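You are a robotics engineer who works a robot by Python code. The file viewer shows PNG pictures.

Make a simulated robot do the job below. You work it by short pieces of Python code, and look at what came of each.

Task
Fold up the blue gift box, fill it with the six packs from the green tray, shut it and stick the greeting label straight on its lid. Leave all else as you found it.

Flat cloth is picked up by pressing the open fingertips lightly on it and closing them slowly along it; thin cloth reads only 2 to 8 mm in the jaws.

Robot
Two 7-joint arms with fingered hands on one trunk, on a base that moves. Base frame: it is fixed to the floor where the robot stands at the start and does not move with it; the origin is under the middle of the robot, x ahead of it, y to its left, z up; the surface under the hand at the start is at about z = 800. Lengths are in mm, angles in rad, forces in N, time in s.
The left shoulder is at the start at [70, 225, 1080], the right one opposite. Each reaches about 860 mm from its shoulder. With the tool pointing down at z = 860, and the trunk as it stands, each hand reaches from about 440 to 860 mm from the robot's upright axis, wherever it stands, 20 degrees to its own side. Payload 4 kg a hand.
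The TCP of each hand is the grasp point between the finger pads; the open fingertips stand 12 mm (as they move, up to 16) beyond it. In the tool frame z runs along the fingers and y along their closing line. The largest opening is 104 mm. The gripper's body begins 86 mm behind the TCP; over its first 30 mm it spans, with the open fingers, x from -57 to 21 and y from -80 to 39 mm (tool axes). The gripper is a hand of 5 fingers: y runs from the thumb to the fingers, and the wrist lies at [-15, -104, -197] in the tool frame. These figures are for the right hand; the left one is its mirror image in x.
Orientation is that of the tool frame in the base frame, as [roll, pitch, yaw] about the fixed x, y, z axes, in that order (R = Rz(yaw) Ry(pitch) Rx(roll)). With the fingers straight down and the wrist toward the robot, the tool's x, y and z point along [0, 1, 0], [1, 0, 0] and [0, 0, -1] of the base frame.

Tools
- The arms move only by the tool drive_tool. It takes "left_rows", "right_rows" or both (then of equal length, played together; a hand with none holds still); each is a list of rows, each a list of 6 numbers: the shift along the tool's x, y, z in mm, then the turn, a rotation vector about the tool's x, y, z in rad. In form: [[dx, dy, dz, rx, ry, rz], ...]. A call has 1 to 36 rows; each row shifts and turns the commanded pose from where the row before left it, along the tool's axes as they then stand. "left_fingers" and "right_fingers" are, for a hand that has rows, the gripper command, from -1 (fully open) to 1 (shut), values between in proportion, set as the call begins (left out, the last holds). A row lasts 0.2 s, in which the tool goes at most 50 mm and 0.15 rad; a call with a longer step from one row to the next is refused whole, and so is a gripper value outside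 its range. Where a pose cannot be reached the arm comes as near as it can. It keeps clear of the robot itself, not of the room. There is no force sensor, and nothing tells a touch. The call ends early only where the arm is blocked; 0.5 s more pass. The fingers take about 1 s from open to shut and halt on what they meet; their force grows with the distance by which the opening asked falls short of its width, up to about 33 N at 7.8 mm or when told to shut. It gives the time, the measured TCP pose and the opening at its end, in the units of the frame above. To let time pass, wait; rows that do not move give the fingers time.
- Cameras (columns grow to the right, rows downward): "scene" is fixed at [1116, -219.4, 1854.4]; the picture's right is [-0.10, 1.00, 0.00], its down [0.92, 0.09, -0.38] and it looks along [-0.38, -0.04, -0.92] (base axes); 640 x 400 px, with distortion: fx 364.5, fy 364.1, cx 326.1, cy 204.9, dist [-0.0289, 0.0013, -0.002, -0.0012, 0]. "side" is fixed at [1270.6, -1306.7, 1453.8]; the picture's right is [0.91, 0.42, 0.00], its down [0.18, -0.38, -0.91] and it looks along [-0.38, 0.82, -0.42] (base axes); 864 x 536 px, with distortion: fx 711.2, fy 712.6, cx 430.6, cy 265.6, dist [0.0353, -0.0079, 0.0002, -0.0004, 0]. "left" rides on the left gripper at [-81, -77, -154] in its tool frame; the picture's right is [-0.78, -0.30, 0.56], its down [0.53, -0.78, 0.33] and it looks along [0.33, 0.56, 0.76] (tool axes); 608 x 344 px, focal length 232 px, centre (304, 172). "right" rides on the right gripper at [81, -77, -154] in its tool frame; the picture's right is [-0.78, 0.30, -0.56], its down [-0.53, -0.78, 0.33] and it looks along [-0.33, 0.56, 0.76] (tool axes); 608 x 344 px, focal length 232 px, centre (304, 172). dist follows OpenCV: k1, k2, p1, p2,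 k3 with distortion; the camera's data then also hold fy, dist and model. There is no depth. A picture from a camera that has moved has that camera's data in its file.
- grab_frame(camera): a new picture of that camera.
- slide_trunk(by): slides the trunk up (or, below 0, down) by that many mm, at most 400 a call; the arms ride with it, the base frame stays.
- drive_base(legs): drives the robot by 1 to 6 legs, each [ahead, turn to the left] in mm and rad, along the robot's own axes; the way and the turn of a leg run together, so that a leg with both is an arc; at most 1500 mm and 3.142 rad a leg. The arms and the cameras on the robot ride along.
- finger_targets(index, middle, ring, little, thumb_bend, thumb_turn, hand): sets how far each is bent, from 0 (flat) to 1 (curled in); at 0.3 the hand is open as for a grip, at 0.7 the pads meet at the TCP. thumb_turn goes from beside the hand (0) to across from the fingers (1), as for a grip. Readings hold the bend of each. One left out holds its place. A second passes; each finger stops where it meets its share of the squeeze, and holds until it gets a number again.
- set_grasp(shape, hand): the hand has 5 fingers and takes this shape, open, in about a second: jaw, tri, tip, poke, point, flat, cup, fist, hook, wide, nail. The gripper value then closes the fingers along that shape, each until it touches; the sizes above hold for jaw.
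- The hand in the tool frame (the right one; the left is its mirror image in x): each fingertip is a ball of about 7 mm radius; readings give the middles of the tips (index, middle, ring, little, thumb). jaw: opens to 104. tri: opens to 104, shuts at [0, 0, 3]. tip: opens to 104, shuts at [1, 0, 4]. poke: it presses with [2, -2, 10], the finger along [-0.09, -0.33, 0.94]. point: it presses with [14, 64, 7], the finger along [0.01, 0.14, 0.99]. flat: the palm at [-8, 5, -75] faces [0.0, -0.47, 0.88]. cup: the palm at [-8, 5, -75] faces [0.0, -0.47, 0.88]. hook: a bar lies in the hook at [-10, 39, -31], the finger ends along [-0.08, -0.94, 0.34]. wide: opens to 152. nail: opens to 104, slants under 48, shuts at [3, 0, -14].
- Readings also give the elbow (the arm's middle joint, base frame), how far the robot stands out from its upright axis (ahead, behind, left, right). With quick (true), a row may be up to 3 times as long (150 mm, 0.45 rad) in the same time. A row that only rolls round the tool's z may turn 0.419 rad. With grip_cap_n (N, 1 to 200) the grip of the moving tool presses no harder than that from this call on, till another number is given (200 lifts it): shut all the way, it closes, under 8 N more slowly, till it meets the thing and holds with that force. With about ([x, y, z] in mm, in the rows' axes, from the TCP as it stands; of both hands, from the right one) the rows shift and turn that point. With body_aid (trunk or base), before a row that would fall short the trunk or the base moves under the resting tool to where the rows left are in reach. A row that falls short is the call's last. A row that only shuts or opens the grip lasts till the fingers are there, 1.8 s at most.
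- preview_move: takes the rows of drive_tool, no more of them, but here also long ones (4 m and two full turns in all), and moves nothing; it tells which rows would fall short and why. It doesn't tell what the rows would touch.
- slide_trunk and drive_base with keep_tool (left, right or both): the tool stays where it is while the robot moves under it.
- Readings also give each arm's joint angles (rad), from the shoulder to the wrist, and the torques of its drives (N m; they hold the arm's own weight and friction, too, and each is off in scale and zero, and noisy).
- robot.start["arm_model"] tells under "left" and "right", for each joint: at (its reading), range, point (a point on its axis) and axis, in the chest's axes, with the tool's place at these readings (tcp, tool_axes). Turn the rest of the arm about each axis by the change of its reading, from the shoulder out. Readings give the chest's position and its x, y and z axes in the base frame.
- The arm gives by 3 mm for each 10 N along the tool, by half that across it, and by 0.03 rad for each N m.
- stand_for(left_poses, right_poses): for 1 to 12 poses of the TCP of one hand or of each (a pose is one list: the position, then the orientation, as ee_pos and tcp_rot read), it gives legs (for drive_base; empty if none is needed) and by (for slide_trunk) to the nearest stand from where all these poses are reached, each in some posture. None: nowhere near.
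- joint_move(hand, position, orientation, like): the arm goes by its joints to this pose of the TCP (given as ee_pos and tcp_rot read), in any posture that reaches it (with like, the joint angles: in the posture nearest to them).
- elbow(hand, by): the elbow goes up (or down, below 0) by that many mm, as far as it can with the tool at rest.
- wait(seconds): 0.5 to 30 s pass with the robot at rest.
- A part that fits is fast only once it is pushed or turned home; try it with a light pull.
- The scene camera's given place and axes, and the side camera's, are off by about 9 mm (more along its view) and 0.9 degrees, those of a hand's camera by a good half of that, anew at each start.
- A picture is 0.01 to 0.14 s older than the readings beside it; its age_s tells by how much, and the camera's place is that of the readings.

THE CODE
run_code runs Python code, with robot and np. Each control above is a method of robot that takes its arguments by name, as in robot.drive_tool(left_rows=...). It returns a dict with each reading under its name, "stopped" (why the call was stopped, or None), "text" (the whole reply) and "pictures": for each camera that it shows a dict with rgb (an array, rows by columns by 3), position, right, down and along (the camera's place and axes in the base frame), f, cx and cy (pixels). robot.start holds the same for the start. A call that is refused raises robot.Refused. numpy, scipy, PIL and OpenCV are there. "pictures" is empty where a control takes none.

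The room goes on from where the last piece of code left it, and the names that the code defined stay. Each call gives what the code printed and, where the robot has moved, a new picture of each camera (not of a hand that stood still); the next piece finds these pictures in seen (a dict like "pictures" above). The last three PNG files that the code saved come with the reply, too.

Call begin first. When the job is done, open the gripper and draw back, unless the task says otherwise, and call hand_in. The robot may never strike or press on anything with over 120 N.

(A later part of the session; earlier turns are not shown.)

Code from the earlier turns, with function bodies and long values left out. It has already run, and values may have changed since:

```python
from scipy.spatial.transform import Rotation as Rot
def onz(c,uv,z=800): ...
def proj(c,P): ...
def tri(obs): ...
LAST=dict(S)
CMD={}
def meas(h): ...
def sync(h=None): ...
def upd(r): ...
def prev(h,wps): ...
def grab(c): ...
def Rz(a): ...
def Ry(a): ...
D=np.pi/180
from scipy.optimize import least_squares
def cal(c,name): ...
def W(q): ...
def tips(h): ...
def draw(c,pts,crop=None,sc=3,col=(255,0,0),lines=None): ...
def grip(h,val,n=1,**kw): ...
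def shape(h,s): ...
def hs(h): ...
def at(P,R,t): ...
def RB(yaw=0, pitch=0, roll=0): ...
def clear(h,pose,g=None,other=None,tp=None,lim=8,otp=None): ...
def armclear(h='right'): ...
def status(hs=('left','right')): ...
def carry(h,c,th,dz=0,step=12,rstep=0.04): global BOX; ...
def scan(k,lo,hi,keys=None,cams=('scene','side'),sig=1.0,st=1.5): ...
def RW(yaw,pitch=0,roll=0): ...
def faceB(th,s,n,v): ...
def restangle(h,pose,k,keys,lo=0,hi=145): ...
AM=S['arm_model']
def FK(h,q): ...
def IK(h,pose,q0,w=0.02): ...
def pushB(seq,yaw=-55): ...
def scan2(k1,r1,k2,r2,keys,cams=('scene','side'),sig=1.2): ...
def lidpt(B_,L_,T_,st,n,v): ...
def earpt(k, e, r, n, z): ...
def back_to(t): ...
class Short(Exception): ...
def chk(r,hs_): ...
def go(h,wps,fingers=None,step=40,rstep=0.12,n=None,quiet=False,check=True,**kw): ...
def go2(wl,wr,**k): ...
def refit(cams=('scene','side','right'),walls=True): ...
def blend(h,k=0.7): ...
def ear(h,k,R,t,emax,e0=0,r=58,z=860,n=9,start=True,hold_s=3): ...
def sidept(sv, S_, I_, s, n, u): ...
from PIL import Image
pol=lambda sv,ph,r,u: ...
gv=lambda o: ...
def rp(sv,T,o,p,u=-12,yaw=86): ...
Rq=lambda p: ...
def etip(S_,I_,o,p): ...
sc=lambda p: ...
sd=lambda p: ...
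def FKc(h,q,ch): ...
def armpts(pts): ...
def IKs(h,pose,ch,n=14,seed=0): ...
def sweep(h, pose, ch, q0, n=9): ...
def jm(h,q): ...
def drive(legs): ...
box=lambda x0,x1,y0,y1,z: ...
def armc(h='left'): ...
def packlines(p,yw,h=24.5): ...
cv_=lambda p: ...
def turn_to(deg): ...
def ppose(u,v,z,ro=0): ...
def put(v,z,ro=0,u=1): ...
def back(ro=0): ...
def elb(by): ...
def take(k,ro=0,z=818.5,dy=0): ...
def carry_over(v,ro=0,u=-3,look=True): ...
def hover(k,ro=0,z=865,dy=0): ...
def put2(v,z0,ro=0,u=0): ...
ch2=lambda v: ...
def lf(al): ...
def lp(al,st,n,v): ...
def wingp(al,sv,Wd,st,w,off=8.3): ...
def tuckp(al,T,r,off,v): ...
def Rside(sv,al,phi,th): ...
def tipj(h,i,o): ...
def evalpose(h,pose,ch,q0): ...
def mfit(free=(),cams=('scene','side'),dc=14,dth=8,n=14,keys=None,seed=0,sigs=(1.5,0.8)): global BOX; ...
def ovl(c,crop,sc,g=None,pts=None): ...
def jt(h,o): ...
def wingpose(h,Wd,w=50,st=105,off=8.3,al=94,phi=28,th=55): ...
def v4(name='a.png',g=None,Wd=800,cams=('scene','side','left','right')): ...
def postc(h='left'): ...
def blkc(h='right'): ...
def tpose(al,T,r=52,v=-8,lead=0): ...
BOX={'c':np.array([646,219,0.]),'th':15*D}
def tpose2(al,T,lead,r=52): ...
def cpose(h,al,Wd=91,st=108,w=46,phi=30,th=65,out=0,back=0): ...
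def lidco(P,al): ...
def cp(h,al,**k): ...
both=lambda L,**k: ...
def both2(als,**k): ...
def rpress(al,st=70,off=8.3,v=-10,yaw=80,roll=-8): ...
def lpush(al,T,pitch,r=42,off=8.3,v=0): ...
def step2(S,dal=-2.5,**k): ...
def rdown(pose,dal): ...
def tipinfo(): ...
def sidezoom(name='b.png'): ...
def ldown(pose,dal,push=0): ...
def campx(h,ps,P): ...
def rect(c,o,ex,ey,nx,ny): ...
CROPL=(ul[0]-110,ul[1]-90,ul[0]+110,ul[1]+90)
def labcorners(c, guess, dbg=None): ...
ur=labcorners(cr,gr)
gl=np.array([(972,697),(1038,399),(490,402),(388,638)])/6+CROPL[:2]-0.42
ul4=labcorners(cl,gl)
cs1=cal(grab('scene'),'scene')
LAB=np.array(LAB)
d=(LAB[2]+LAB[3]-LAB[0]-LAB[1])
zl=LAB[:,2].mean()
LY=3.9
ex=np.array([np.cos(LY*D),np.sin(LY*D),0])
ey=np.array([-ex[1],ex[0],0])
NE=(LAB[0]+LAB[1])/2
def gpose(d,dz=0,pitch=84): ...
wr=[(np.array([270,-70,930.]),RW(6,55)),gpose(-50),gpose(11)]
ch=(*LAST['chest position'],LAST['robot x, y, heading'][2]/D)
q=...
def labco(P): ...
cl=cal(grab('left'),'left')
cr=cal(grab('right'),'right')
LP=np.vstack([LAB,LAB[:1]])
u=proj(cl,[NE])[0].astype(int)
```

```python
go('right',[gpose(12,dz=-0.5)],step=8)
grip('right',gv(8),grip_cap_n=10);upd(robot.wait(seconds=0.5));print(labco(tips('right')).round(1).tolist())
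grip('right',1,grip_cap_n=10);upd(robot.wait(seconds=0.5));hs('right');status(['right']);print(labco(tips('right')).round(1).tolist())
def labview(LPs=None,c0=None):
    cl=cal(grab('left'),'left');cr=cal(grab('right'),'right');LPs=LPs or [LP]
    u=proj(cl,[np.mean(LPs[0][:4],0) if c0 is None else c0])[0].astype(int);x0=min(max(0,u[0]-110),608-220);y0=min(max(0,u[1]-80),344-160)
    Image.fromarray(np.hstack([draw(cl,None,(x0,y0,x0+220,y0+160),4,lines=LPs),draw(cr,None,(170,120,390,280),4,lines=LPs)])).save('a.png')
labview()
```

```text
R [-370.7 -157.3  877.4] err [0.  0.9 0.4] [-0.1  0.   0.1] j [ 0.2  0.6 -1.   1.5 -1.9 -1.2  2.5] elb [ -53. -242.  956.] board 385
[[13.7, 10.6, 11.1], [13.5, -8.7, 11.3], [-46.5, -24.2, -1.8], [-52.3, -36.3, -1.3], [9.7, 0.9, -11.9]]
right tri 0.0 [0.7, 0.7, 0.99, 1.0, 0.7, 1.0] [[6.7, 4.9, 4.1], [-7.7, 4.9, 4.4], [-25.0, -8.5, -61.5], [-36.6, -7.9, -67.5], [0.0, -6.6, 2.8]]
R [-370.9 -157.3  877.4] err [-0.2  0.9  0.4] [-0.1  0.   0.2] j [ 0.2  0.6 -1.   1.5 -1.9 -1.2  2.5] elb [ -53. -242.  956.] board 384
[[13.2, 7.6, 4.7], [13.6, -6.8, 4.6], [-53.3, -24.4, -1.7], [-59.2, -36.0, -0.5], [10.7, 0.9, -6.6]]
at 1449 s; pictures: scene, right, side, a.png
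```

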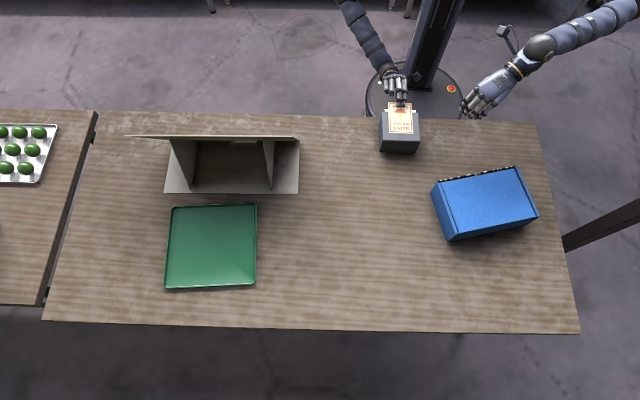

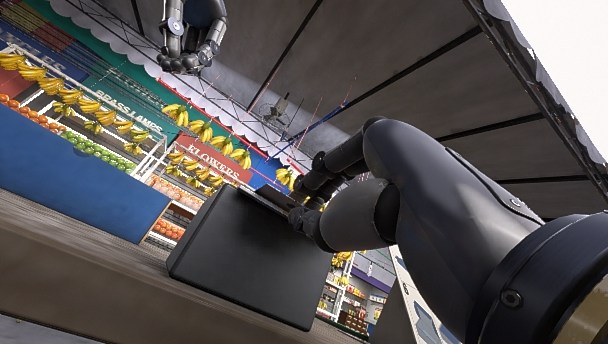

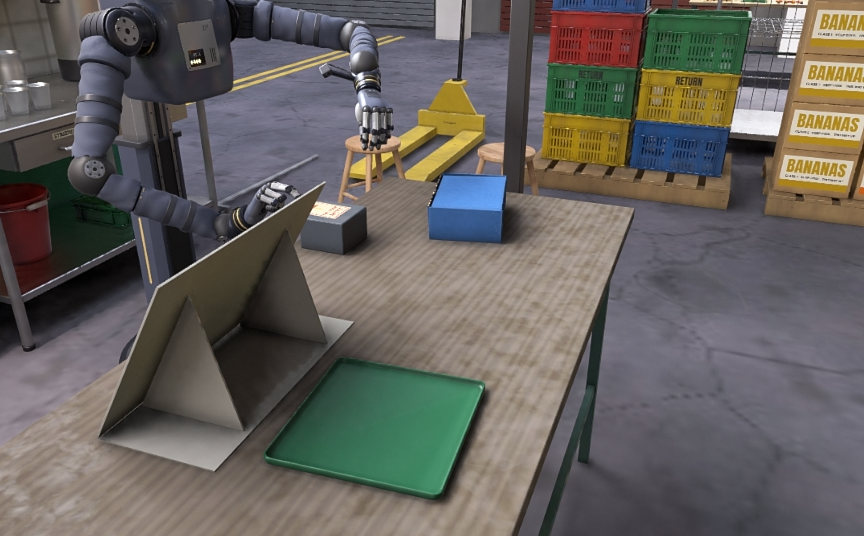

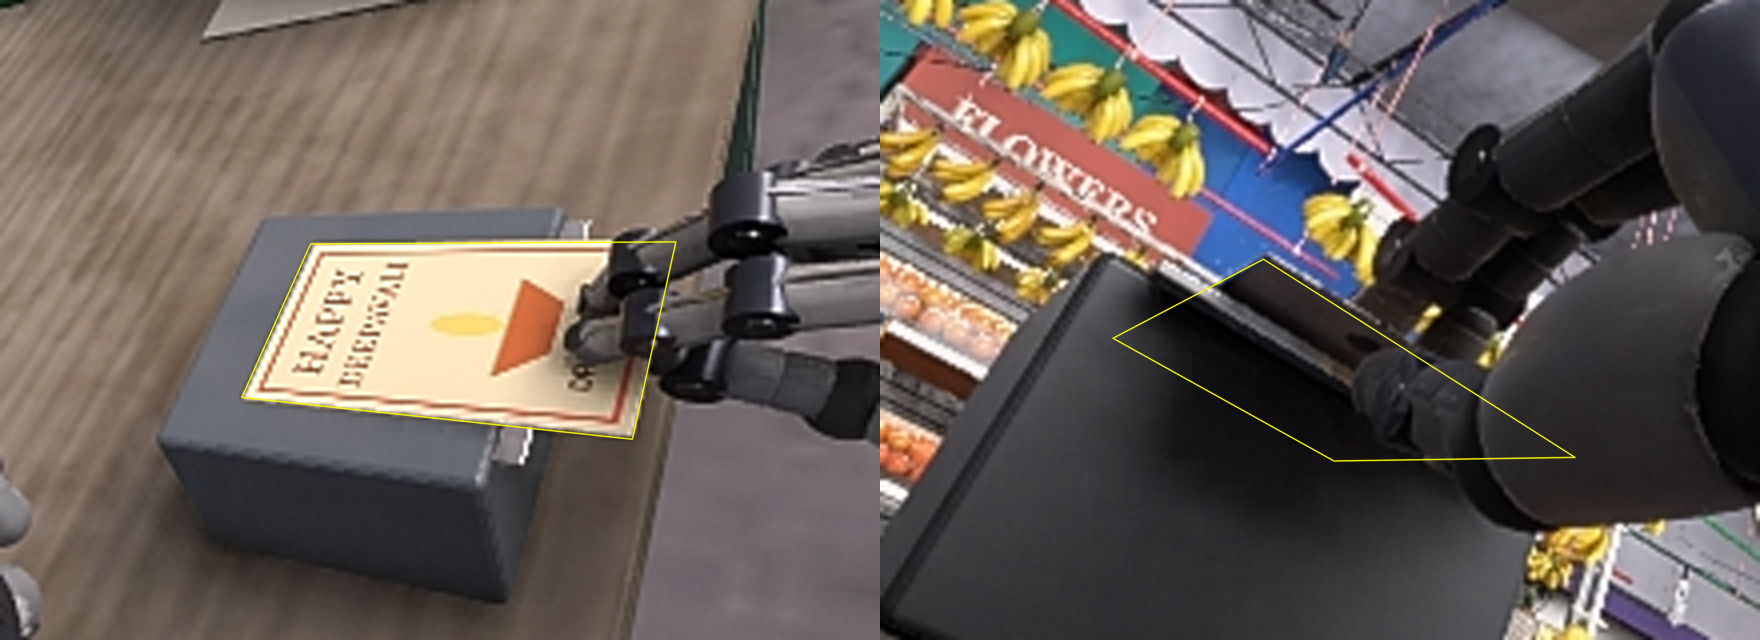

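```python
G0=CMD['right']
go('right',[(G0[0]-15*ex+(0,0,1.0),G0[1])],step=2)
hs('right')
labview([LP,LP-15*ex+(0,0,1)])
```

```text
R [-386.1 -154.5  877.7] err [-0.8  0.3 -0.3] [-0.1  0.   0. ] j [ 0.2  0.6 -1.   1.5 -1.9 -1.2  2.5] elb [ -64. -250.  955.] board 395
right tri 0.0 [0.7, 0.7, 1.0, 1.0, 0.7, 1.0] [[8.1, 5.0, 3.2], [-7.7, 4.9, 4.4], [-24.4, -5.0, -65.1], [-37.3, -5.0, -70.8], [0.0, -6.6, 2.8]]
at 1451 s; pictures: scene, right, side, a.png
```

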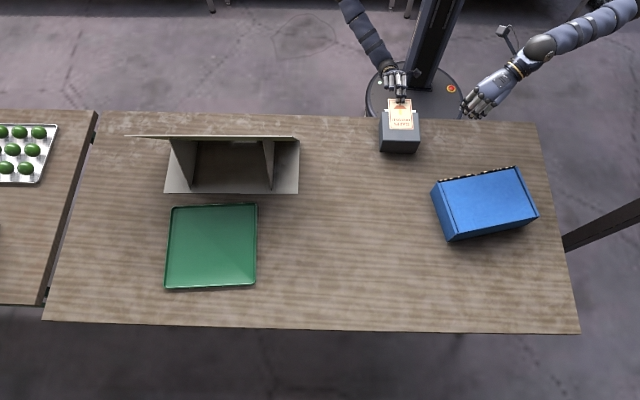

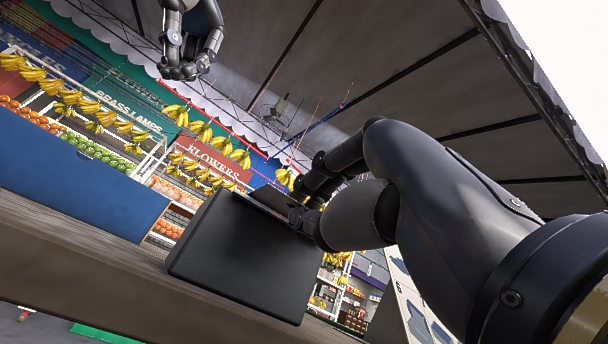

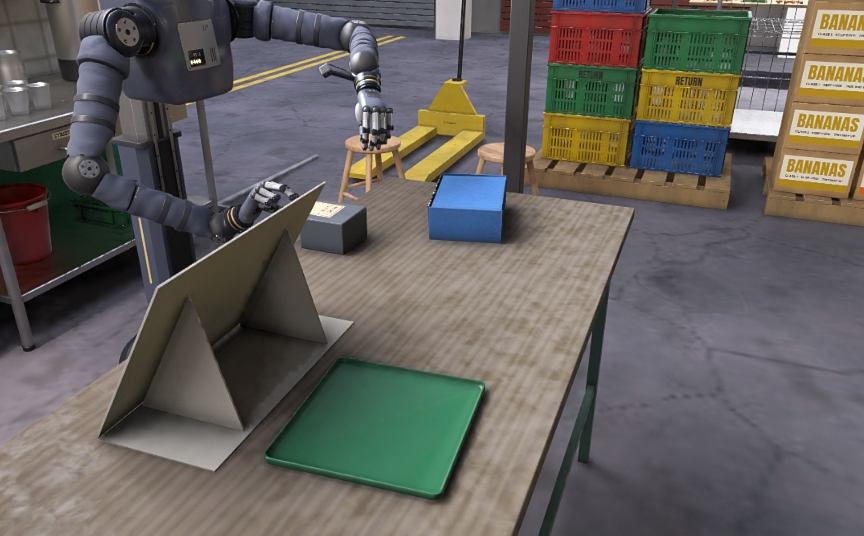

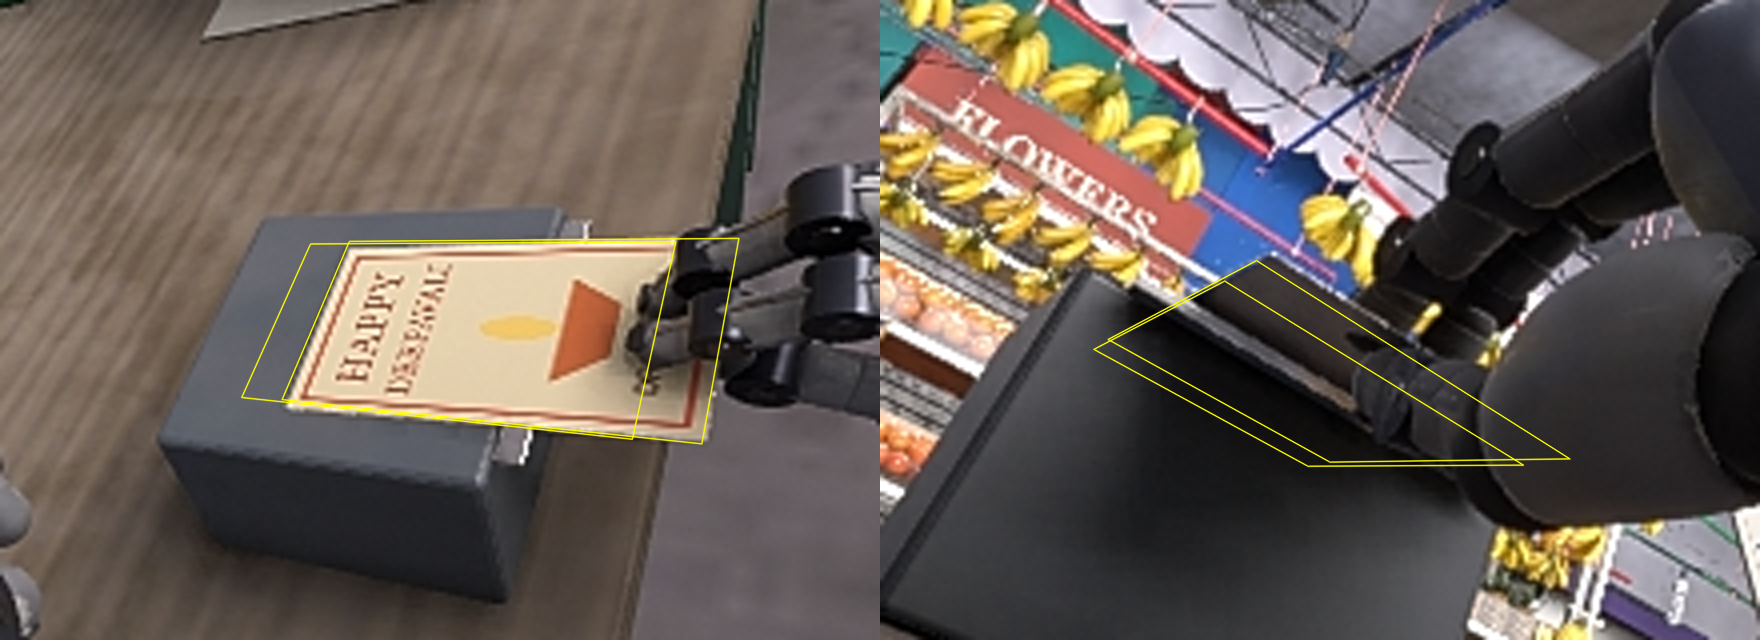

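```python
go('right',[(G0[0]-22*ex+(0,0,12),G0[1])],step=3)
go('right',[(G0[0]-25*ex+(0,0,55),G0[1])],step=8)
upd(robot.wait(seconds=1));hs('right')
labview([LP-25*ex+(0,0,55)])
```

```text
R [-391.3 -152.6  889.2] err [0.8 0.5 0.2] [-0.1 -0.   0.1] j [ 0.2  0.7 -1.   1.6 -1.9 -1.2  2.4] elb [ -69. -258.  961.] board 399
R [-395.2 -152.2  933.3] err [-0.1  0.3  1.3] [-0.1  0.   0. ] j [ 0.1  0.7 -1.   1.7 -1.9 -1.2  2.3] elb [ -76. -277.  976.] board 405
right tri 0.0 [0.7, 0.71, 1.0, 1.0, 0.7, 1.0] [[9.5, 5.2, 3.5], [-7.7, 4.9, 4.4], [-24.4, -5.0, -65.1], [-37.3, -5.0, -70.8], [0.8, -5.6, 2.5]]
at 1455 s; pictures: scene, right, side, a.png
```

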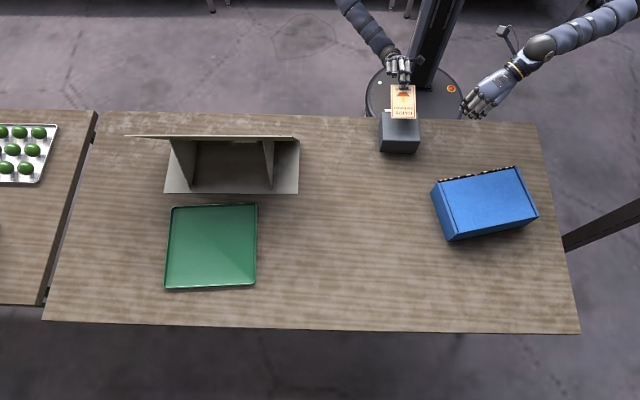

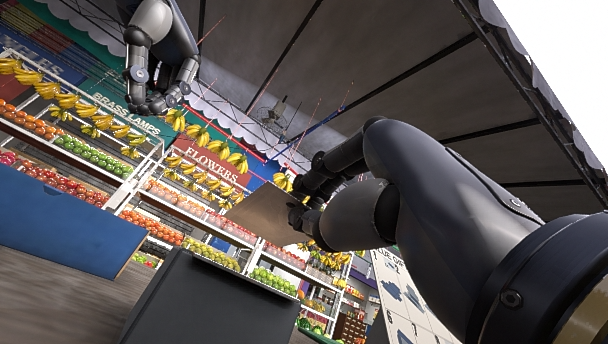

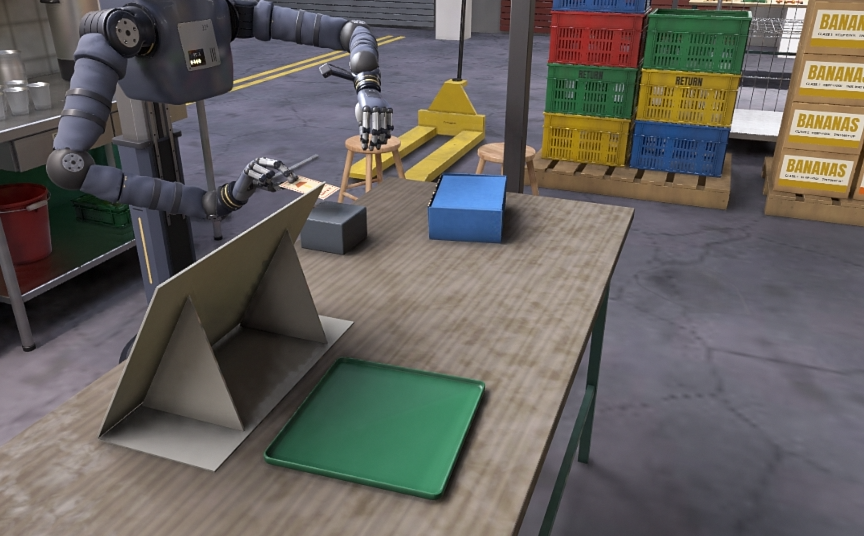

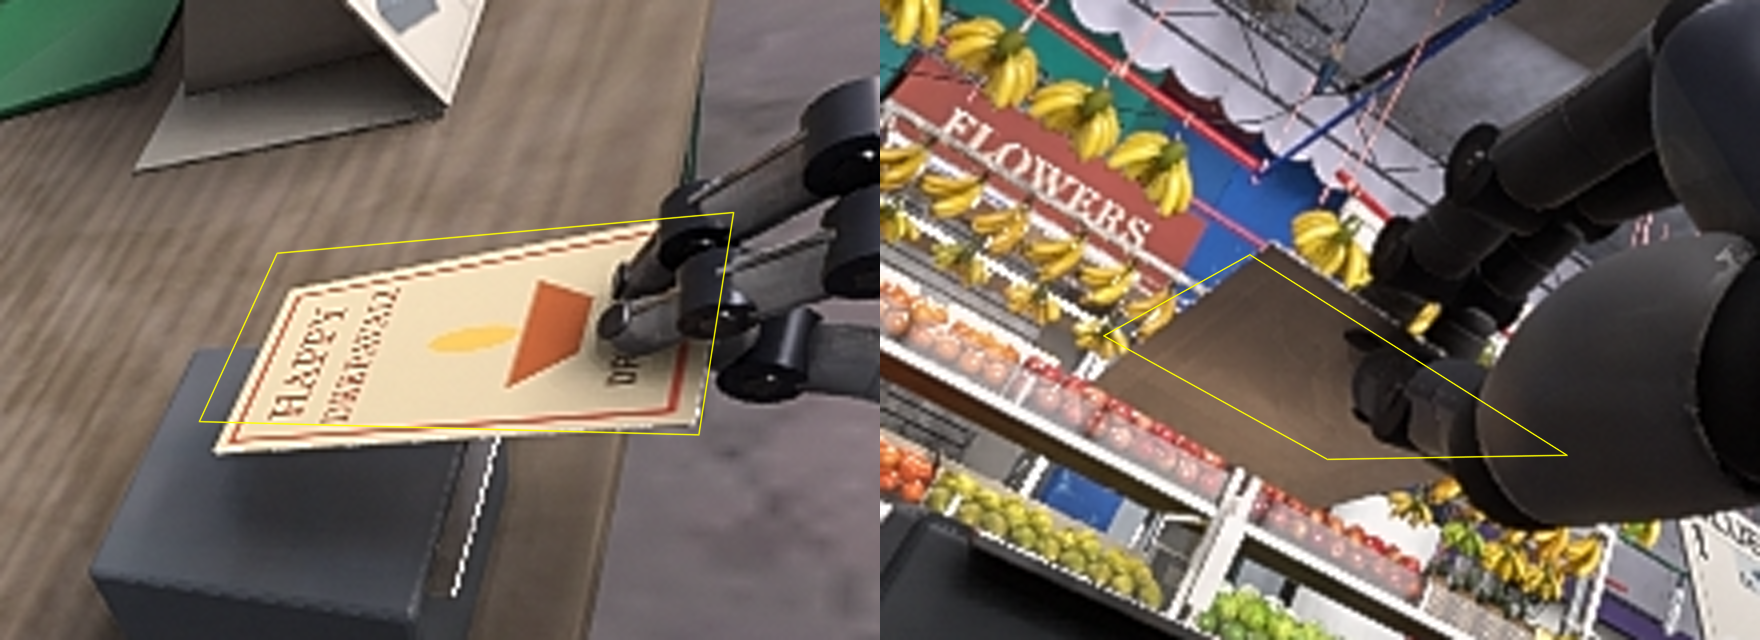

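```python
cl=cal(grab('left'),'left');cr=cal(grab('right'),'right')
u=proj(cl,[np.mean((LP-25*ex+(0,0,55))[:4],0)])[0].astype(int);x0=min(max(0,u[0]-110),608-220);y0=min(max(0,u[1]-80),344-160)
pl_=np.array([(697,429),(215,453),(290,290)])/4+(x0,y0)-0.375
pr_=(np.array([(1272,243),(1093,383),(1310,507)])-(880,0))/4+(170,120)-0.375
P3=np.array([tri([(cl,a),(cr,b)])[0] for a,b in zip(pl_,pr_)]);print(P3.round(1),[np.round(tri([(cl,a),(cr,b)])[1],1) for a,b in zip(pl_,pr_)])
LW,LH=76.3,114.
LM=np.array([(-LH/2,LW/2,0),(-LH/2,-LW/2,0),(LH/2,-LW/2,0),(LH/2,LW/2,0)])   # NL,NR,FR,FL
def labfit(obs,x0):
    def f(x):
        P=Rot.from_euler('xyz',x[3:]).apply(LM)+x[:3];return np.concatenate([(proj(c,P[idx])-uv).ravel() for c,idx,uv in obs])
    s=least_squares(f,x0,x_scale=[1,1,1,.01,.01,.01]);return s.x,np.abs(s.fun).max()
x,e=labfit([(cl,[0,3,2],pl_),(cr,[0,3,2],pr_)],np.r_[(P3[0]+P3[2])/2,0,0.15,0.07]);print(x[:3].round(1),(x[3:]/D).round(1),e)
p,R=meas('right');LT=(R.T@(x[:3]-p),R.T@Rot.from_euler('xyz',x[3:]).as_matrix());print(LT[0].round(1),(LM@LT[1].T+LT[0]).round(1))
```

```text
[[312.   -3.7 935.1]
 [424.5   2.6 920.3]
 [429.1 -71.2 918.8]] [array([2.2, 2.4]), array([1.6, 1.9]), array([0.4, 0.4])]
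[370.9 -38.4 927. ] [1.7 7.4 3.7] 2.3795492423033124
[-2.1 -1.3 47.4] [[ 36.3   1.1  -9.4]
 [-39.9  -1.2  -9.8]
 [-40.5  -3.8 104.2]
 [ 35.7  -1.4 104.6]]
at 1455 s; pictures: none, as the robot has not moved
```

```python
BOXs=dict(BOX)
DISP=np.array([[369,23],[377,-93],[492,-85],[484,31]],float)
def dispd(P):
    q=(P[:,:2]-DISP.mean(0))@Rz(3.9*D)[:2,:2];return np.linalg.norm(np.maximum(np.c_[np.abs(q)-(66,59),P[:,2]-878],0),axis=1)
def lidz(u): return 883.3+(u-82)*np.tan(1.3*D)
def lay(gam,h=0,uc=0,vc=-21,dyaw=0):
    Rl=Rz(BOX['th']+dyaw*D)@Ry(gam*D);far=W((uc+LH/2,vc,lidz(uc+LH/2)+0.6+h));c=far-Rl@np.array([LH/2,0,0])
    R=Rl@LT[1].T;return c-R@LT[0],R
for (c,th),ch in [(((656.6,221.9),17.1),(-40,165,1227,0)),(((656.6,221.9),17.1),(-40,330,1227,0)),(((656.6,221.9),17.1),(-60,330,1160,0)),(((675,222),0),(-20,165,1227,0)),(((675,222),0),(-20,300,1227,0)),(((685,222),-10),(-10,165,1227,5)),(((685,222),-10),(-10,300,1227,0))]:
    BOX={'c':np.array([*c,0.]),'th':th*D};ps=lay(18);o=[]
    rg=np.array(AM['right']['range']);q=np.array(LAST['right_joint angles'])
    for j2 in (0.6,0.4,0.2,0.0):
        def f(x):
            p,R,_=FKc('right',x,ch);return np.r_[(p-ps[0])/100,Rot.from_matrix(R@ps[1].T).as_rotvec()*2,0.3*(x[1]-j2)]
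        s=least_squares(f,np.clip(q,rg[:,0]+.03,rg[:,1]-.03),bounds=(rg[:,0]+.02,rg[:,1]-.02),max_nfev=80);q=s.x
        pts=FKc('right',q,ch)[2];P,r=armpts(pts);o.append('e%d j2 %.1f j4 %.1f j6 %.1f elb%s disp %d'%(np.linalg.norm(s.fun[:6])*100,q[1],q[3],q[5],pts[3].round(),(dispd(P)-r).min()))
    print(c,th,ch,'wrist',pts[5].round());print('   '+'\n   '.join(o))
BOX=BOXs
```

```text
(656.6, 221.9) 17.1 (-40, 165, 1227, 0) wrist [418. 108. 873.]
   e1 j2 0.3 j4 1.2 j6 -1.1 elb[ 269. -130. 1010.] disp -10
   e0 j2 0.3 j4 1.2 j6 -1.1 elb[ 269. -128. 1009.] disp -10
   e0 j2 0.2 j4 1.2 j6 -1.3 elb[ 318. -108. 1072.] disp 2
   e0 j2 0.0 j4 1.2 j6 -1.6 elb[ 346.  -49. 1131.] disp 18
(656.6, 221.9) 17.1 (-40, 330, 1227, 0) wrist [417. 112. 873.]
   e0 j2 0.6 j4 1.3 j6 -0.8 elb[193. -66. 996.] disp -1
   e0 j2 0.4 j4 1.3 j6 -0.5 elb[140. -13. 939.] disp 8
   e1 j2 0.3 j4 1.3 j6 -0.5 elb[131.   4. 929.] disp 13
   e2 j2 0.3 j4 1.3 j6 -0.5 elb[130.   8. 927.] disp 16
(656.6, 221.9) 17.1 (-60, 330, 1160, 0) wrist [417. 112. 873.]
   e0 j2 0.6 j4 1.5 j6 -0.6 elb[169. -68. 927.] disp -11
   e0 j2 0.4 j4 1.5 j6 -0.3 elb[133. -14. 877.] disp 7
   e0 j2 0.3 j4 1.5 j6 -0.3 elb[124.   9. 865.] disp 14
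   e2 j2 0.3 j4 1.5 j6 -0.3 elb[123.  13. 863.] disp 16
(675, 222) 0 (-20, 165, 1227, 0) wrist [414. 183. 873.]
   e2 j2 0.1 j4 1.1 j6 -1.3 elb[287. -75. 997.] disp 17
   e1 j2 0.1 j4 1.1 j6 -1.3 elb[287. -74. 997.] disp 17
   e0 j2 0.1 j4 1.1 j6 -1.3 elb[287. -72. 997.] disp 18
   e0 j2 0.0 j4 1.1 j6 -1.6 elb[ 342.  -43. 1073.] disp 51
(675, 222) 0 (-20, 300, 1227, 0) wrist [414. 184. 873.]
   e0 j2 0.5 j4 1.4 j6 -1.3 elb[ 269.  -53. 1015.] disp 30
   e0 j2 0.4 j4 1.4 j6 -1.5 elb[ 318.  -37. 1070.] disp 52
   e0 j2 0.2 j4 1.4 j6 -1.7 elb[ 362.   21. 1133.] disp 81
   e0 j2 0.2 j4 1.4 j6 -1.8 elb[ 365.   31. 1139.] disp 84
(685, 222) -10 (-10, 165, 1227, 5) wrist [421. 229. 873.]
   e2 j2 0.1 j4 1.1 j6 -1.5 elb[316. -40. 997.] disp 32
   e1 j2 0.1 j4 1.1 j6 -1.5 elb[316. -38. 997.] disp 33
   e0 j2 0.1 j4 1.1 j6 -1.5 elb[316. -36. 997.] disp 33
   e0 j2 0.0 j4 1.1 j6 -1.3 elb[252. -20. 947.] disp 29
(685, 222) -10 (-10, 300, 1227, 0) wrist [421. 229. 873.]
   e1 j2 0.3 j4 1.3 j6 -1.5 elb[ 286.  -19. 1005.] disp 47
   e0 j2 0.3 j4 1.3 j6 -1.5 elb[ 286.  -18. 1005.] disp 47
   e0 j2 0.2 j4 1.3 j6 -1.0 elb[195.  25. 929.] disp 66
   e0 j2 0.0 j4 1.3 j6 -0.8 elb[149.  85. 909.] disp 104
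at 1455 s; pictures: none, as the robot has not moved
```

```python
def swv(ps,ch,zs=(1000,1060,1120,1180),q0=None):
    rg=np.array(AM['right']['range']);q=np.array([0.8,0.4,-1.5,1.4,-1.2,-1.5,1.9]) if q0 is None else q0;o=[]
    for ze in zs:
        def f(x):
            p,R,pts=FKc('right',x,ch);return np.r_[(p-ps[0])/100,Rot.from_matrix(R@ps[1].T).as_rotvec()*2,0.001*(pts[3][2]-ze)]
        s=least_squares(f,np.clip(q,rg[:,0]+.03,rg[:,1]-.03),bounds=(rg[:,0]+.02,rg[:,1]-.02),max_nfev=80);q=s.x
        pts=FKc('right',q,ch)[2];P,r=armpts(pts);o.append('e%d %s elb%s disp %d'%(np.linalg.norm(s.fun[:6])*100,q.round(1),pts[3].round(),(dispd(P)-r).min()))
    print(ch,'wrist',pts[5].round());print('   '+'\n   '.join(o))
for gam in (20,27):
    for ch in ((0,165,1227,0),(10,260,1227,0),(0,260,1280,0)):
        print(gam,end=' ');swv(lay(gam),ch)
```

```text
20 (0, 165, 1227, 0) wrist [418. 108. 885.]
   e0 [ 0.8  0.3 -1.5  1.4 -1.3 -1.1  2.2] elb[ 292. -151. 1000.] disp -9
   e0 [ 1.   0.3 -2.   1.4 -1.1 -1.3  2.3] elb[ 345. -137. 1060.] disp 2
   e0 [ 1.3  0.1 -2.4  1.4 -0.7 -1.6  2.5] elb[ 381.  -90. 1120.] disp 17
   e0 [ 1.4  0.  -2.5  1.4 -0.6 -1.6  2.6] elb[ 390.  -59. 1145.] disp 21
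20 (10, 260, 1227, 0) wrist [418. 108. 885.]
   e0 [ 0.6  0.6 -1.4  1.5 -1.5 -0.9  2.3] elb[ 255. -129. 1000.] disp -5
   e0 [ 1.   0.6 -1.9  1.5 -1.2 -1.2  2.3] elb[ 315. -126. 1060.] disp 4
   e0 [ 1.3  0.4 -2.3  1.5 -1.  -1.5  2.5] elb[ 368.  -87. 1120.] disp 17
   e0 [ 1.4  0.3 -2.5  1.5 -0.8 -1.6  2.6] elb[ 390.  -50. 1151.] disp 23
20 (0, 260, 1280, 0) wrist [418. 108. 885.]
   e0 [ 0.4  0.4 -1.   1.3 -1.9 -0.8  2.5] elb[ 201.  -81. 1000.] disp 1
   e0 [ 0.8  0.5 -1.6  1.3 -1.5 -1.1  2.5] elb[ 274. -103. 1060.] disp 7
   e0 [ 1.1  0.4 -2.2  1.3 -1.1 -1.4  2.5] elb[ 337.  -77. 1120.] disp 18
   e0 [ 1.2  0.2 -2.5  1.3 -0.8 -1.6  2.7] elb[ 370.  -30. 1159.] disp 25
27 (0, 165, 1227, 0) wrist [421. 109. 923.]
   e0 [ 0.8  0.4 -1.4  1.5 -1.2 -0.9  2. ] elb[ 288. -161. 1000.] disp 16
   e0 [ 1.   0.4 -1.8  1.5 -1.  -1.2  2.1] elb[ 338. -157. 1060.] disp 28
   e0 [ 1.3  0.3 -2.2  1.5 -0.8 -1.4  2.3] elb[ 375. -127. 1120.] disp 36
   e0 [ 1.5  0.  -2.5  1.5 -0.5 -1.5  2.6] elb[ 397.  -64. 1180.] disp 42
27 (10, 260, 1227, 0) wrist [421. 109. 923.]
   e0 [ 0.6  0.6 -1.3  1.7 -1.3 -0.8  2.1] elb[ 247. -137. 1000.] disp 18
   e0 [ 0.9  0.6 -1.7  1.7 -1.1 -1.1  2.2] elb[ 302. -143. 1060.] disp 30
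   e0 [ 1.2  0.5 -2.1  1.7 -0.9 -1.3  2.3] elb[ 351. -121. 1120.] disp 37
   e0 [ 1.5  0.3 -2.5  1.7 -0.7 -1.5  2.6] elb[ 392.  -63. 1180.] disp 42
27 (0, 260, 1280, 0) wrist [421. 109. 923.]
   e0 [ 0.4  0.4 -0.9  1.4 -1.7 -0.6  2.3] elb[ 194.  -89. 1000.] disp 24
   e0 [ 0.7  0.5 -1.5  1.4 -1.4 -0.9  2.3] elb[ 262. -120. 1060.] disp 32
   e0 [ 1.   0.5 -2.   1.4 -1.1 -1.2  2.4] elb[ 321. -109. 1120.] disp 38
   e0 [ 1.3  0.3 -2.4  1.4 -0.8 -1.5  2.6] elb[ 371.  -58. 1180.] disp 42
at 1455 s; pictures: none, as the robot has not moved
```

```python
p,R=CMD['right']
go2([(np.array([400,230,1060.]),RW(-20,25,-10))],[(np.array([330,-70,1040.]),RW(LY,72))],step=15,rstep=0.05)
drive([[0,32*D],[215,0],[0,-32*D]])
upd(robot.wait(seconds=1));sync();status();hs('right')
```

```text
L [-241.3   84.1 1061.4] err [1.5 0.9 1.4] [-0.3 -0.2  0.1] j [ 1.3  0.8 -1.3  2.   0.6 -0.9  1.1] elb [ 109.  611. 1163.] 
R [-397.5 -182.6 1041.1] err [0.5 0.3 1.1] [-0.3 -0.2  0.1] j [ 0.1  1.  -0.8  2.2 -1.3 -0.9  1.9] elb [ -85. -334. 1042.] board 431
[-9.9, 273.9, -0.005] None
L [ -36.6  137.7 1061.2] err [0. 0. 0.] [0. 0. 0.] j [ 1.3  0.8 -1.3  2.   0.6 -0.9  1.1] elb [ 292.  723. 1162.] 
R [-191.3 -129.3 1040.1] err [0. 0. 0.] [0. 0. 0.] j [ 0.1  1.  -0.8  2.2 -1.3 -0.9  1.9] elb [  95. -225. 1043.] board 373
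right tri 0.0 [0.7, 0.71, 1.0, 1.0, 0.7, 1.0] [[9.1, 5.7, 4.0], [-8.2, 4.7, 2.8], [-24.4, -5.0, -65.1], [-37.3, -5.0, -70.8], [0.8, -4.8, 3.0]]
at 1463 s; pictures: scene, right, left, side
```

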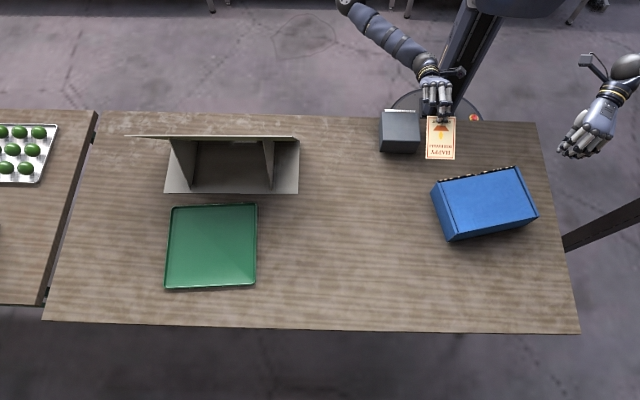

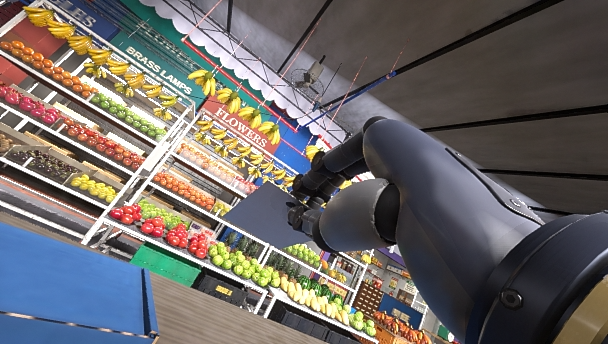

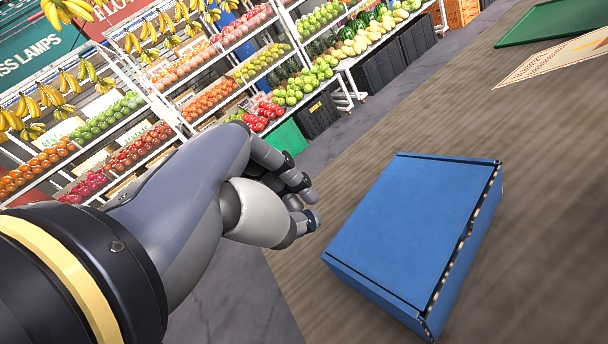

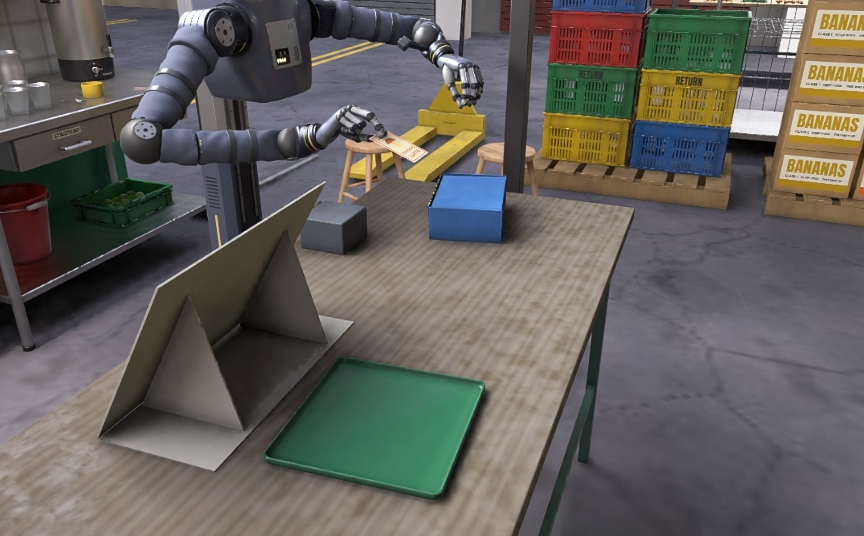

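```python
tL=np.array([-6,8,4.])
C0=W((-93,92,856))
def pp(C,yaw): return at(C,RW(yaw,36),tL)
w0=[pp(W((-135,110,960)),2),pp(W((-112,88,858)),8)]
for w in w0+[pp(C0,8)]: print(clear('left',w,other=CMD['right'],lim=6))
C=C0.copy();path=[pp(C0,8)]
for i,a in enumerate((45,41,37,33)):
    C=C+19*np.array([np.cos(a*D),np.sin(a*D),0]);path.append(pp(C,8-4*(i+1)))
prev('left',w0+path)
go('left',w0,step=25)
go('left',path,step=6)
BOX={'c':np.array([690,240,0.]),'th':1*D}
mfit((),cams=('scene','side','left'),n=10,dc=14,dth=7)
v4()
```

```text
{'hands cam-cam': 52}
{'hands cam-cam': 57}
{'F:m2': -9, 'F:m3': -9, 'F:r2': -9, 'F:r3': -9, 'F:i2': -2, 'F:i3': -2, 'F:l3': 6, 'F:l2': 6, 'L:m2': -2, 'L:m3': -2, 'L:r2': 0, 'L:r3': 0, 'L:i2': 5, 'L:i3': 5, 'T:m2': -3, 'T:m3': -3, 'T:r3': 3, 'T:r2': 3, 'T:i2': 4, 'T:i3': 4, 'FL:r2': -10, 'FL:r3': -10, 'FL:l3': 6, 'SL:r2': -8, 'SL:r3': -8, 'SL:l2': 3, 'SL:l3': 3, 'IL:r2': -4, 'IL:r3': -4, 'IL:m2': 5, 'IL:m3': 5, 'hands cam-cam': 71}
every row is in reach
left fingertips at the last pose, as now bent (base frame): [[601.0, 329.0, 856.0], [604.0, 346.0, 856.0], [604.0, 363.0, 859.0], [600.0, 377.0, 871.0], [587.0, 337.0, 847.0]]
L [-119.1   94.3  855.5] err [ 0.7 -1.  -1. ] [ 0.1 -0.3  0.2] j [ 0.8  0.3 -1.6  1.8 -0.5 -1.7  1.7] elb [ 295.  570. 1002.] 
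L [-29.3 128.8 855. ] err [-1.1 -0.6  0.5] [ 0.2 -0.3 -0. ] j [ 0.9  0.6 -1.6  1.7 -0.4 -1.1  1.7] elb [ 295.  657. 1054.] 
927 [701.9 230.9] -0.6 []
927 [701.8 231. ] -0.6 []
927 [701.9 230.9] -0.6 []
at 1470 s; pictures: scene, left, side, a.png
```

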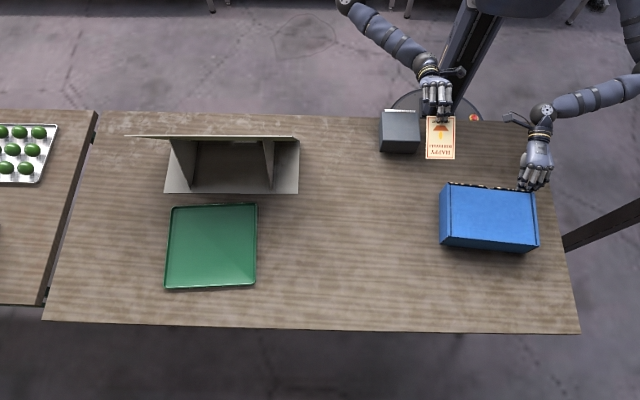

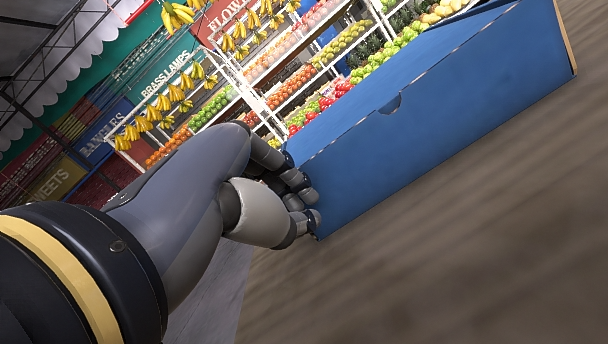

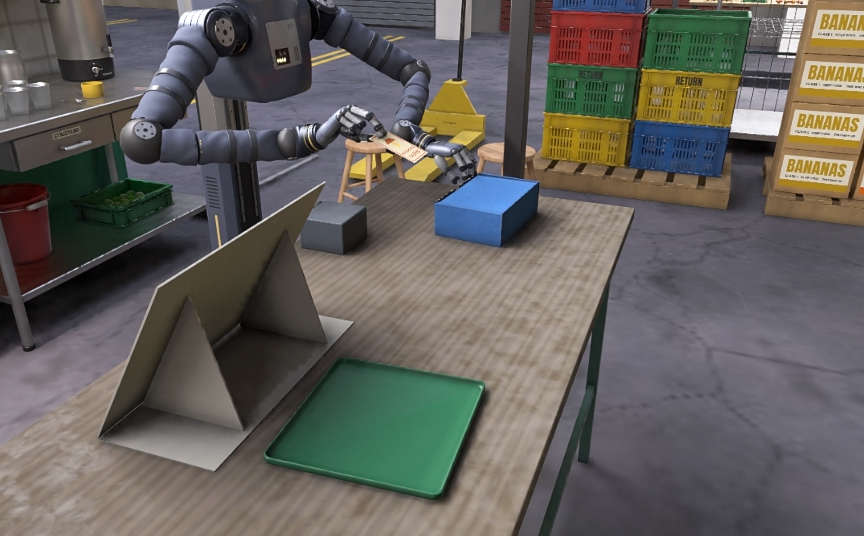

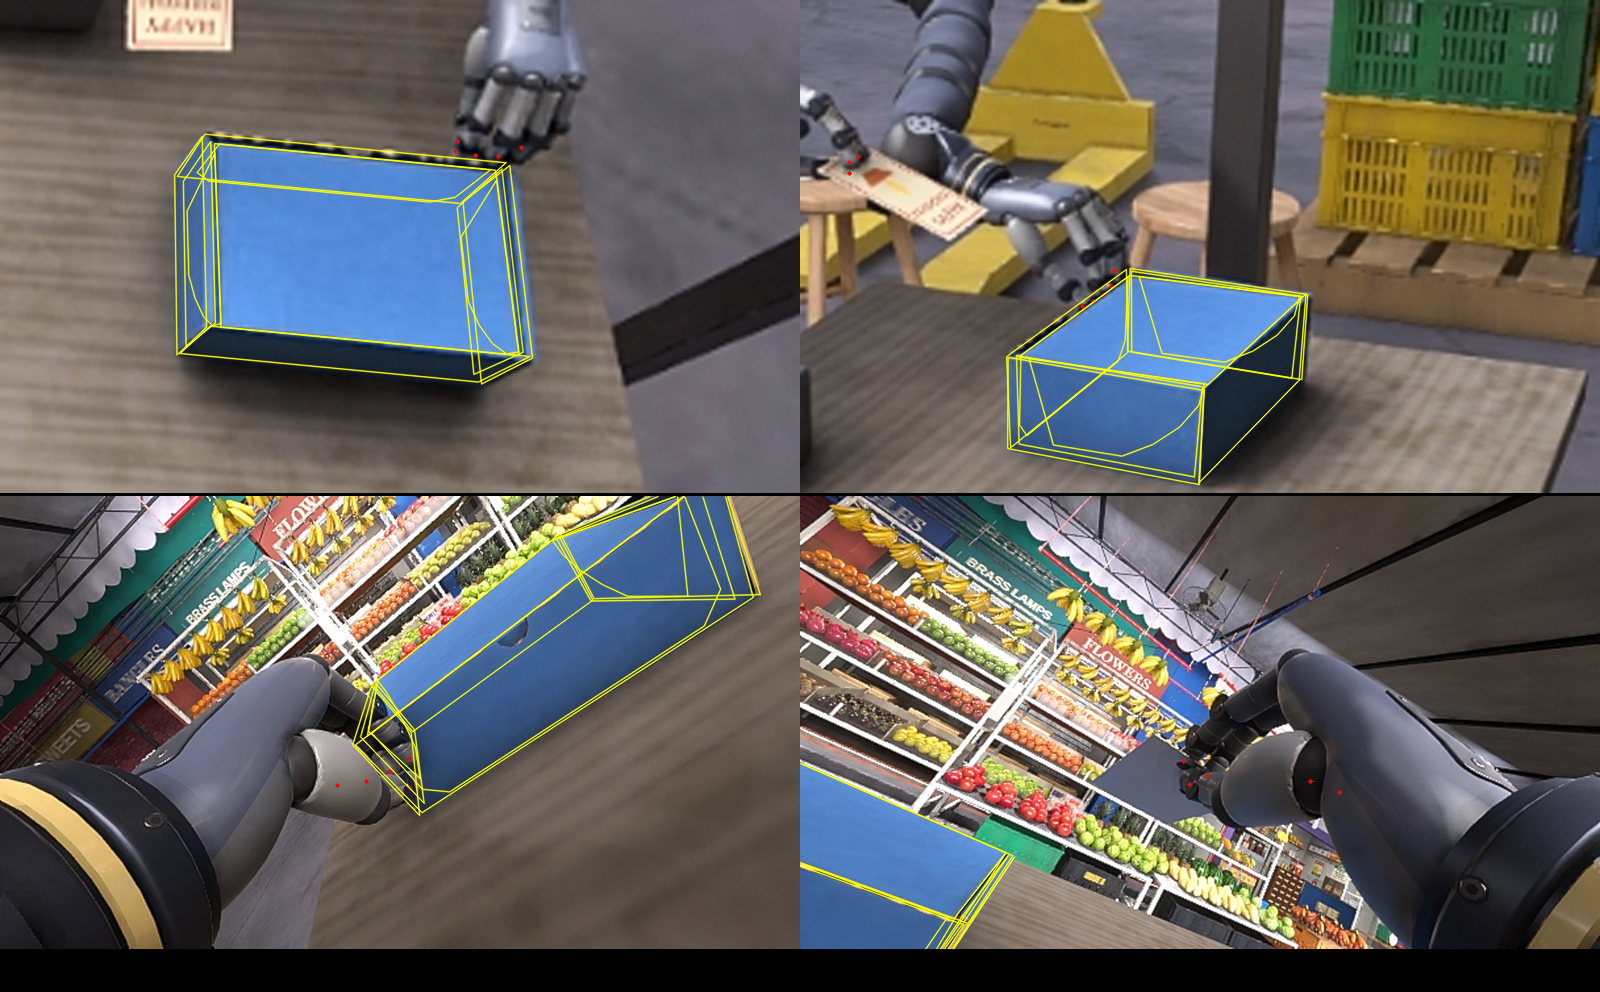

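```python
path=[]
for i,a in enumerate((20,14)):
    C=C+18*np.array([np.cos(a*D),np.sin(a*D),0]);path.append(pp(C,-8-4*(i+1)))
go('left',path,step=6)
p,R=CMD['left']
go('left',[(p+(-20,3,0),R),(p+(-30,10,70),R)],step=15)
BOX={'c':np.array([722,233,0.]),'th':-9*D}
pl=(W((30,110,1010)),RB(-70,8,-8))
print(campx('left',pl,W(np.array([[0,-21,882.],[-80,-117,882],[80,-117,882],[-80,117,882],[80,117,882]]))))
prev('left',[pl])
go('left',[pl],step=30)
mfit((),cams=('scene','side','left'),n=10,dc=10,dth=4)
print(postc())
v4()
```

```text
L [-75.3 115.  855.8] err [ 0.8 -2.2  1.3] [ 0.1 -0.2  0.2] j [ 1.   0.6 -1.7  1.6 -0.4 -0.8  1.8] elb [ 296.  667. 1070.] 
L [-105.4  125.8  925.7] err [ 0.8 -1.1  1.2] [ 0.1 -0.   0.1] j [ 1.1  0.7 -1.7  1.9 -0.3 -0.9  1.7] elb [ 293.  700. 1111.] 
(array([[371., 161., 337.],
       [418.,  98., 354.],
       [323., 128., 424.],
       [465., 256., 227.],
       [318., 262., 297.]]), array([ 692.,  423., 1161.]))
left hand would fall short: row 4 (row 4: the arm is stretched; short by 43.0 mm and 0.279 rad; no clear posture reaches the last pose from here; it does with the base 200.0 mm ahead and 0.0 to the left; with body_aid the robot looks for a place from which the rows are in reach)
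left fingertips at the last pose, as now bent (base frame): [[765.0, 327.0, 1009.0], [782.0, 328.0, 1006.0], [799.0, 332.0, 1007.0], [814.0, 334.0, 1018.0], [768.0, 345.0, 1006.0]]
!! ['left hand out of reach, approached as far as the arm can: row 9 (row 9: the arm is stretched; short by 8.0 mm and 0.035 rad)'] None [(np.float64(41.04655788060246), 0.2722491205055006)]
L [ -6.7 107.6 991.8] err [-36.7  -2.4 -18.2] [-3.6 -5.6 14.1] j [ 1.5  0.  -2.6  0.1  0.3  1.2  1.8] elb [ 386.  486. 1186.] 
Traceback (most recent call last):
  File "code214", line 11, in <module>
    go('left',[pl],step=30)
    ~~^^^^^^^^^^^^^^^^^^^^^
  File "code56", line 18, in go
    CMD[h]=(p,R);chk(r,[h])
                 ~~~^^^^^^^
  File "code56", line 9, in chk
    raise Short()
Short
at 1477 s; pictures: scene, left, side
```

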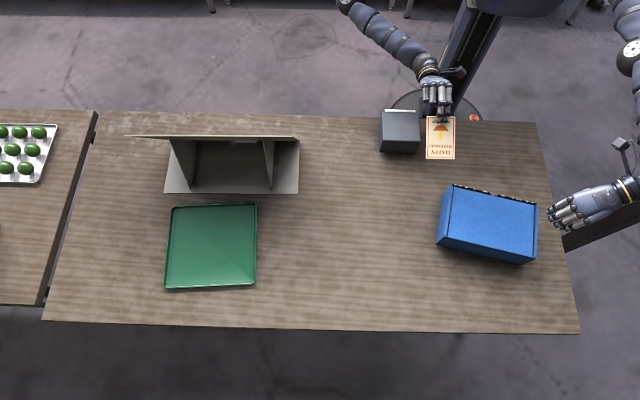

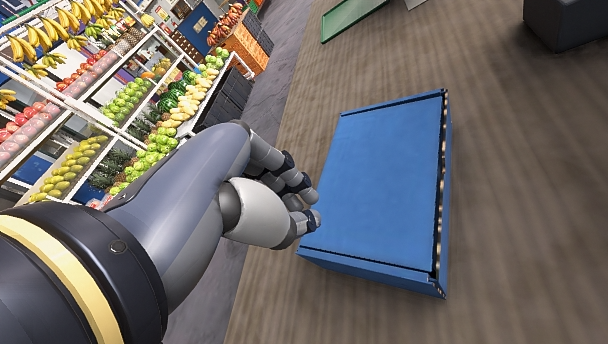

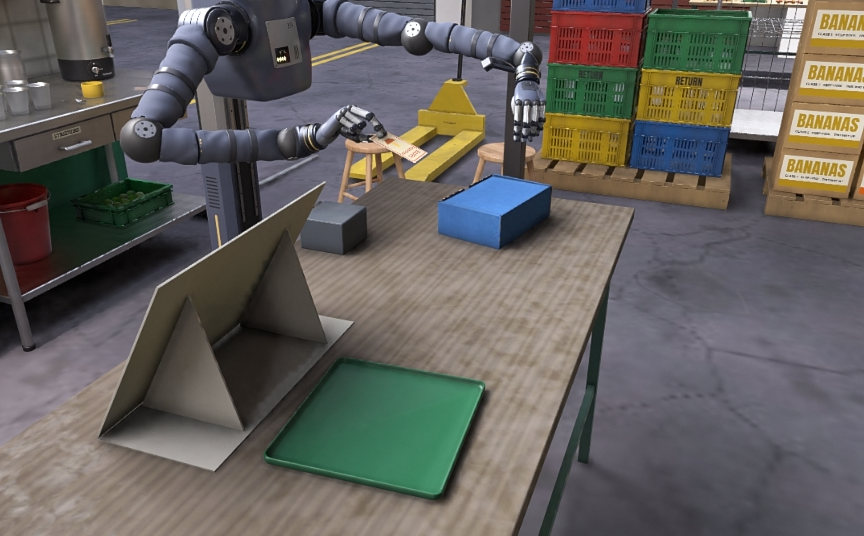

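```python
sync('left')
mfit((),cams=('scene','side','left'),n=10,dc=10,dth=4)
def prevok(h,wps):
    r=prev(h,wps);return 'every row is in reach' in r['text']
wl=[(np.array([640,380,1040.]),RW(-55,12,-8)),(np.array([560,390,1070.]),RW(-35,15,-8))]
if prevok('left',wl): go('left',wl,step=25)
print(postc())
```

```text
1095 [722.  230.5] -8.9 []
1095 [722.  230.4] -8.9 []
1094 [721.9 230.4] -8.9 []
every row is in reach
left fingertips at the last pose, as now bent (base frame): [[563.0, 380.0, 1069.0], [574.0, 393.0, 1067.0], [584.0, 407.0, 1068.0], [592.0, 421.0, 1079.0], [552.0, 395.0, 1065.0]]
L [-186.2  133.7 1070. ] err [-1.5  1.2  0. ] [ 0.1 -0.3 -0.2] j [ 0.7  0.1 -0.1  1.9 -2.4  1.7  3. ] elb [276. 541. 983.] 
263
at 1482 s; pictures: scene, left, side
```

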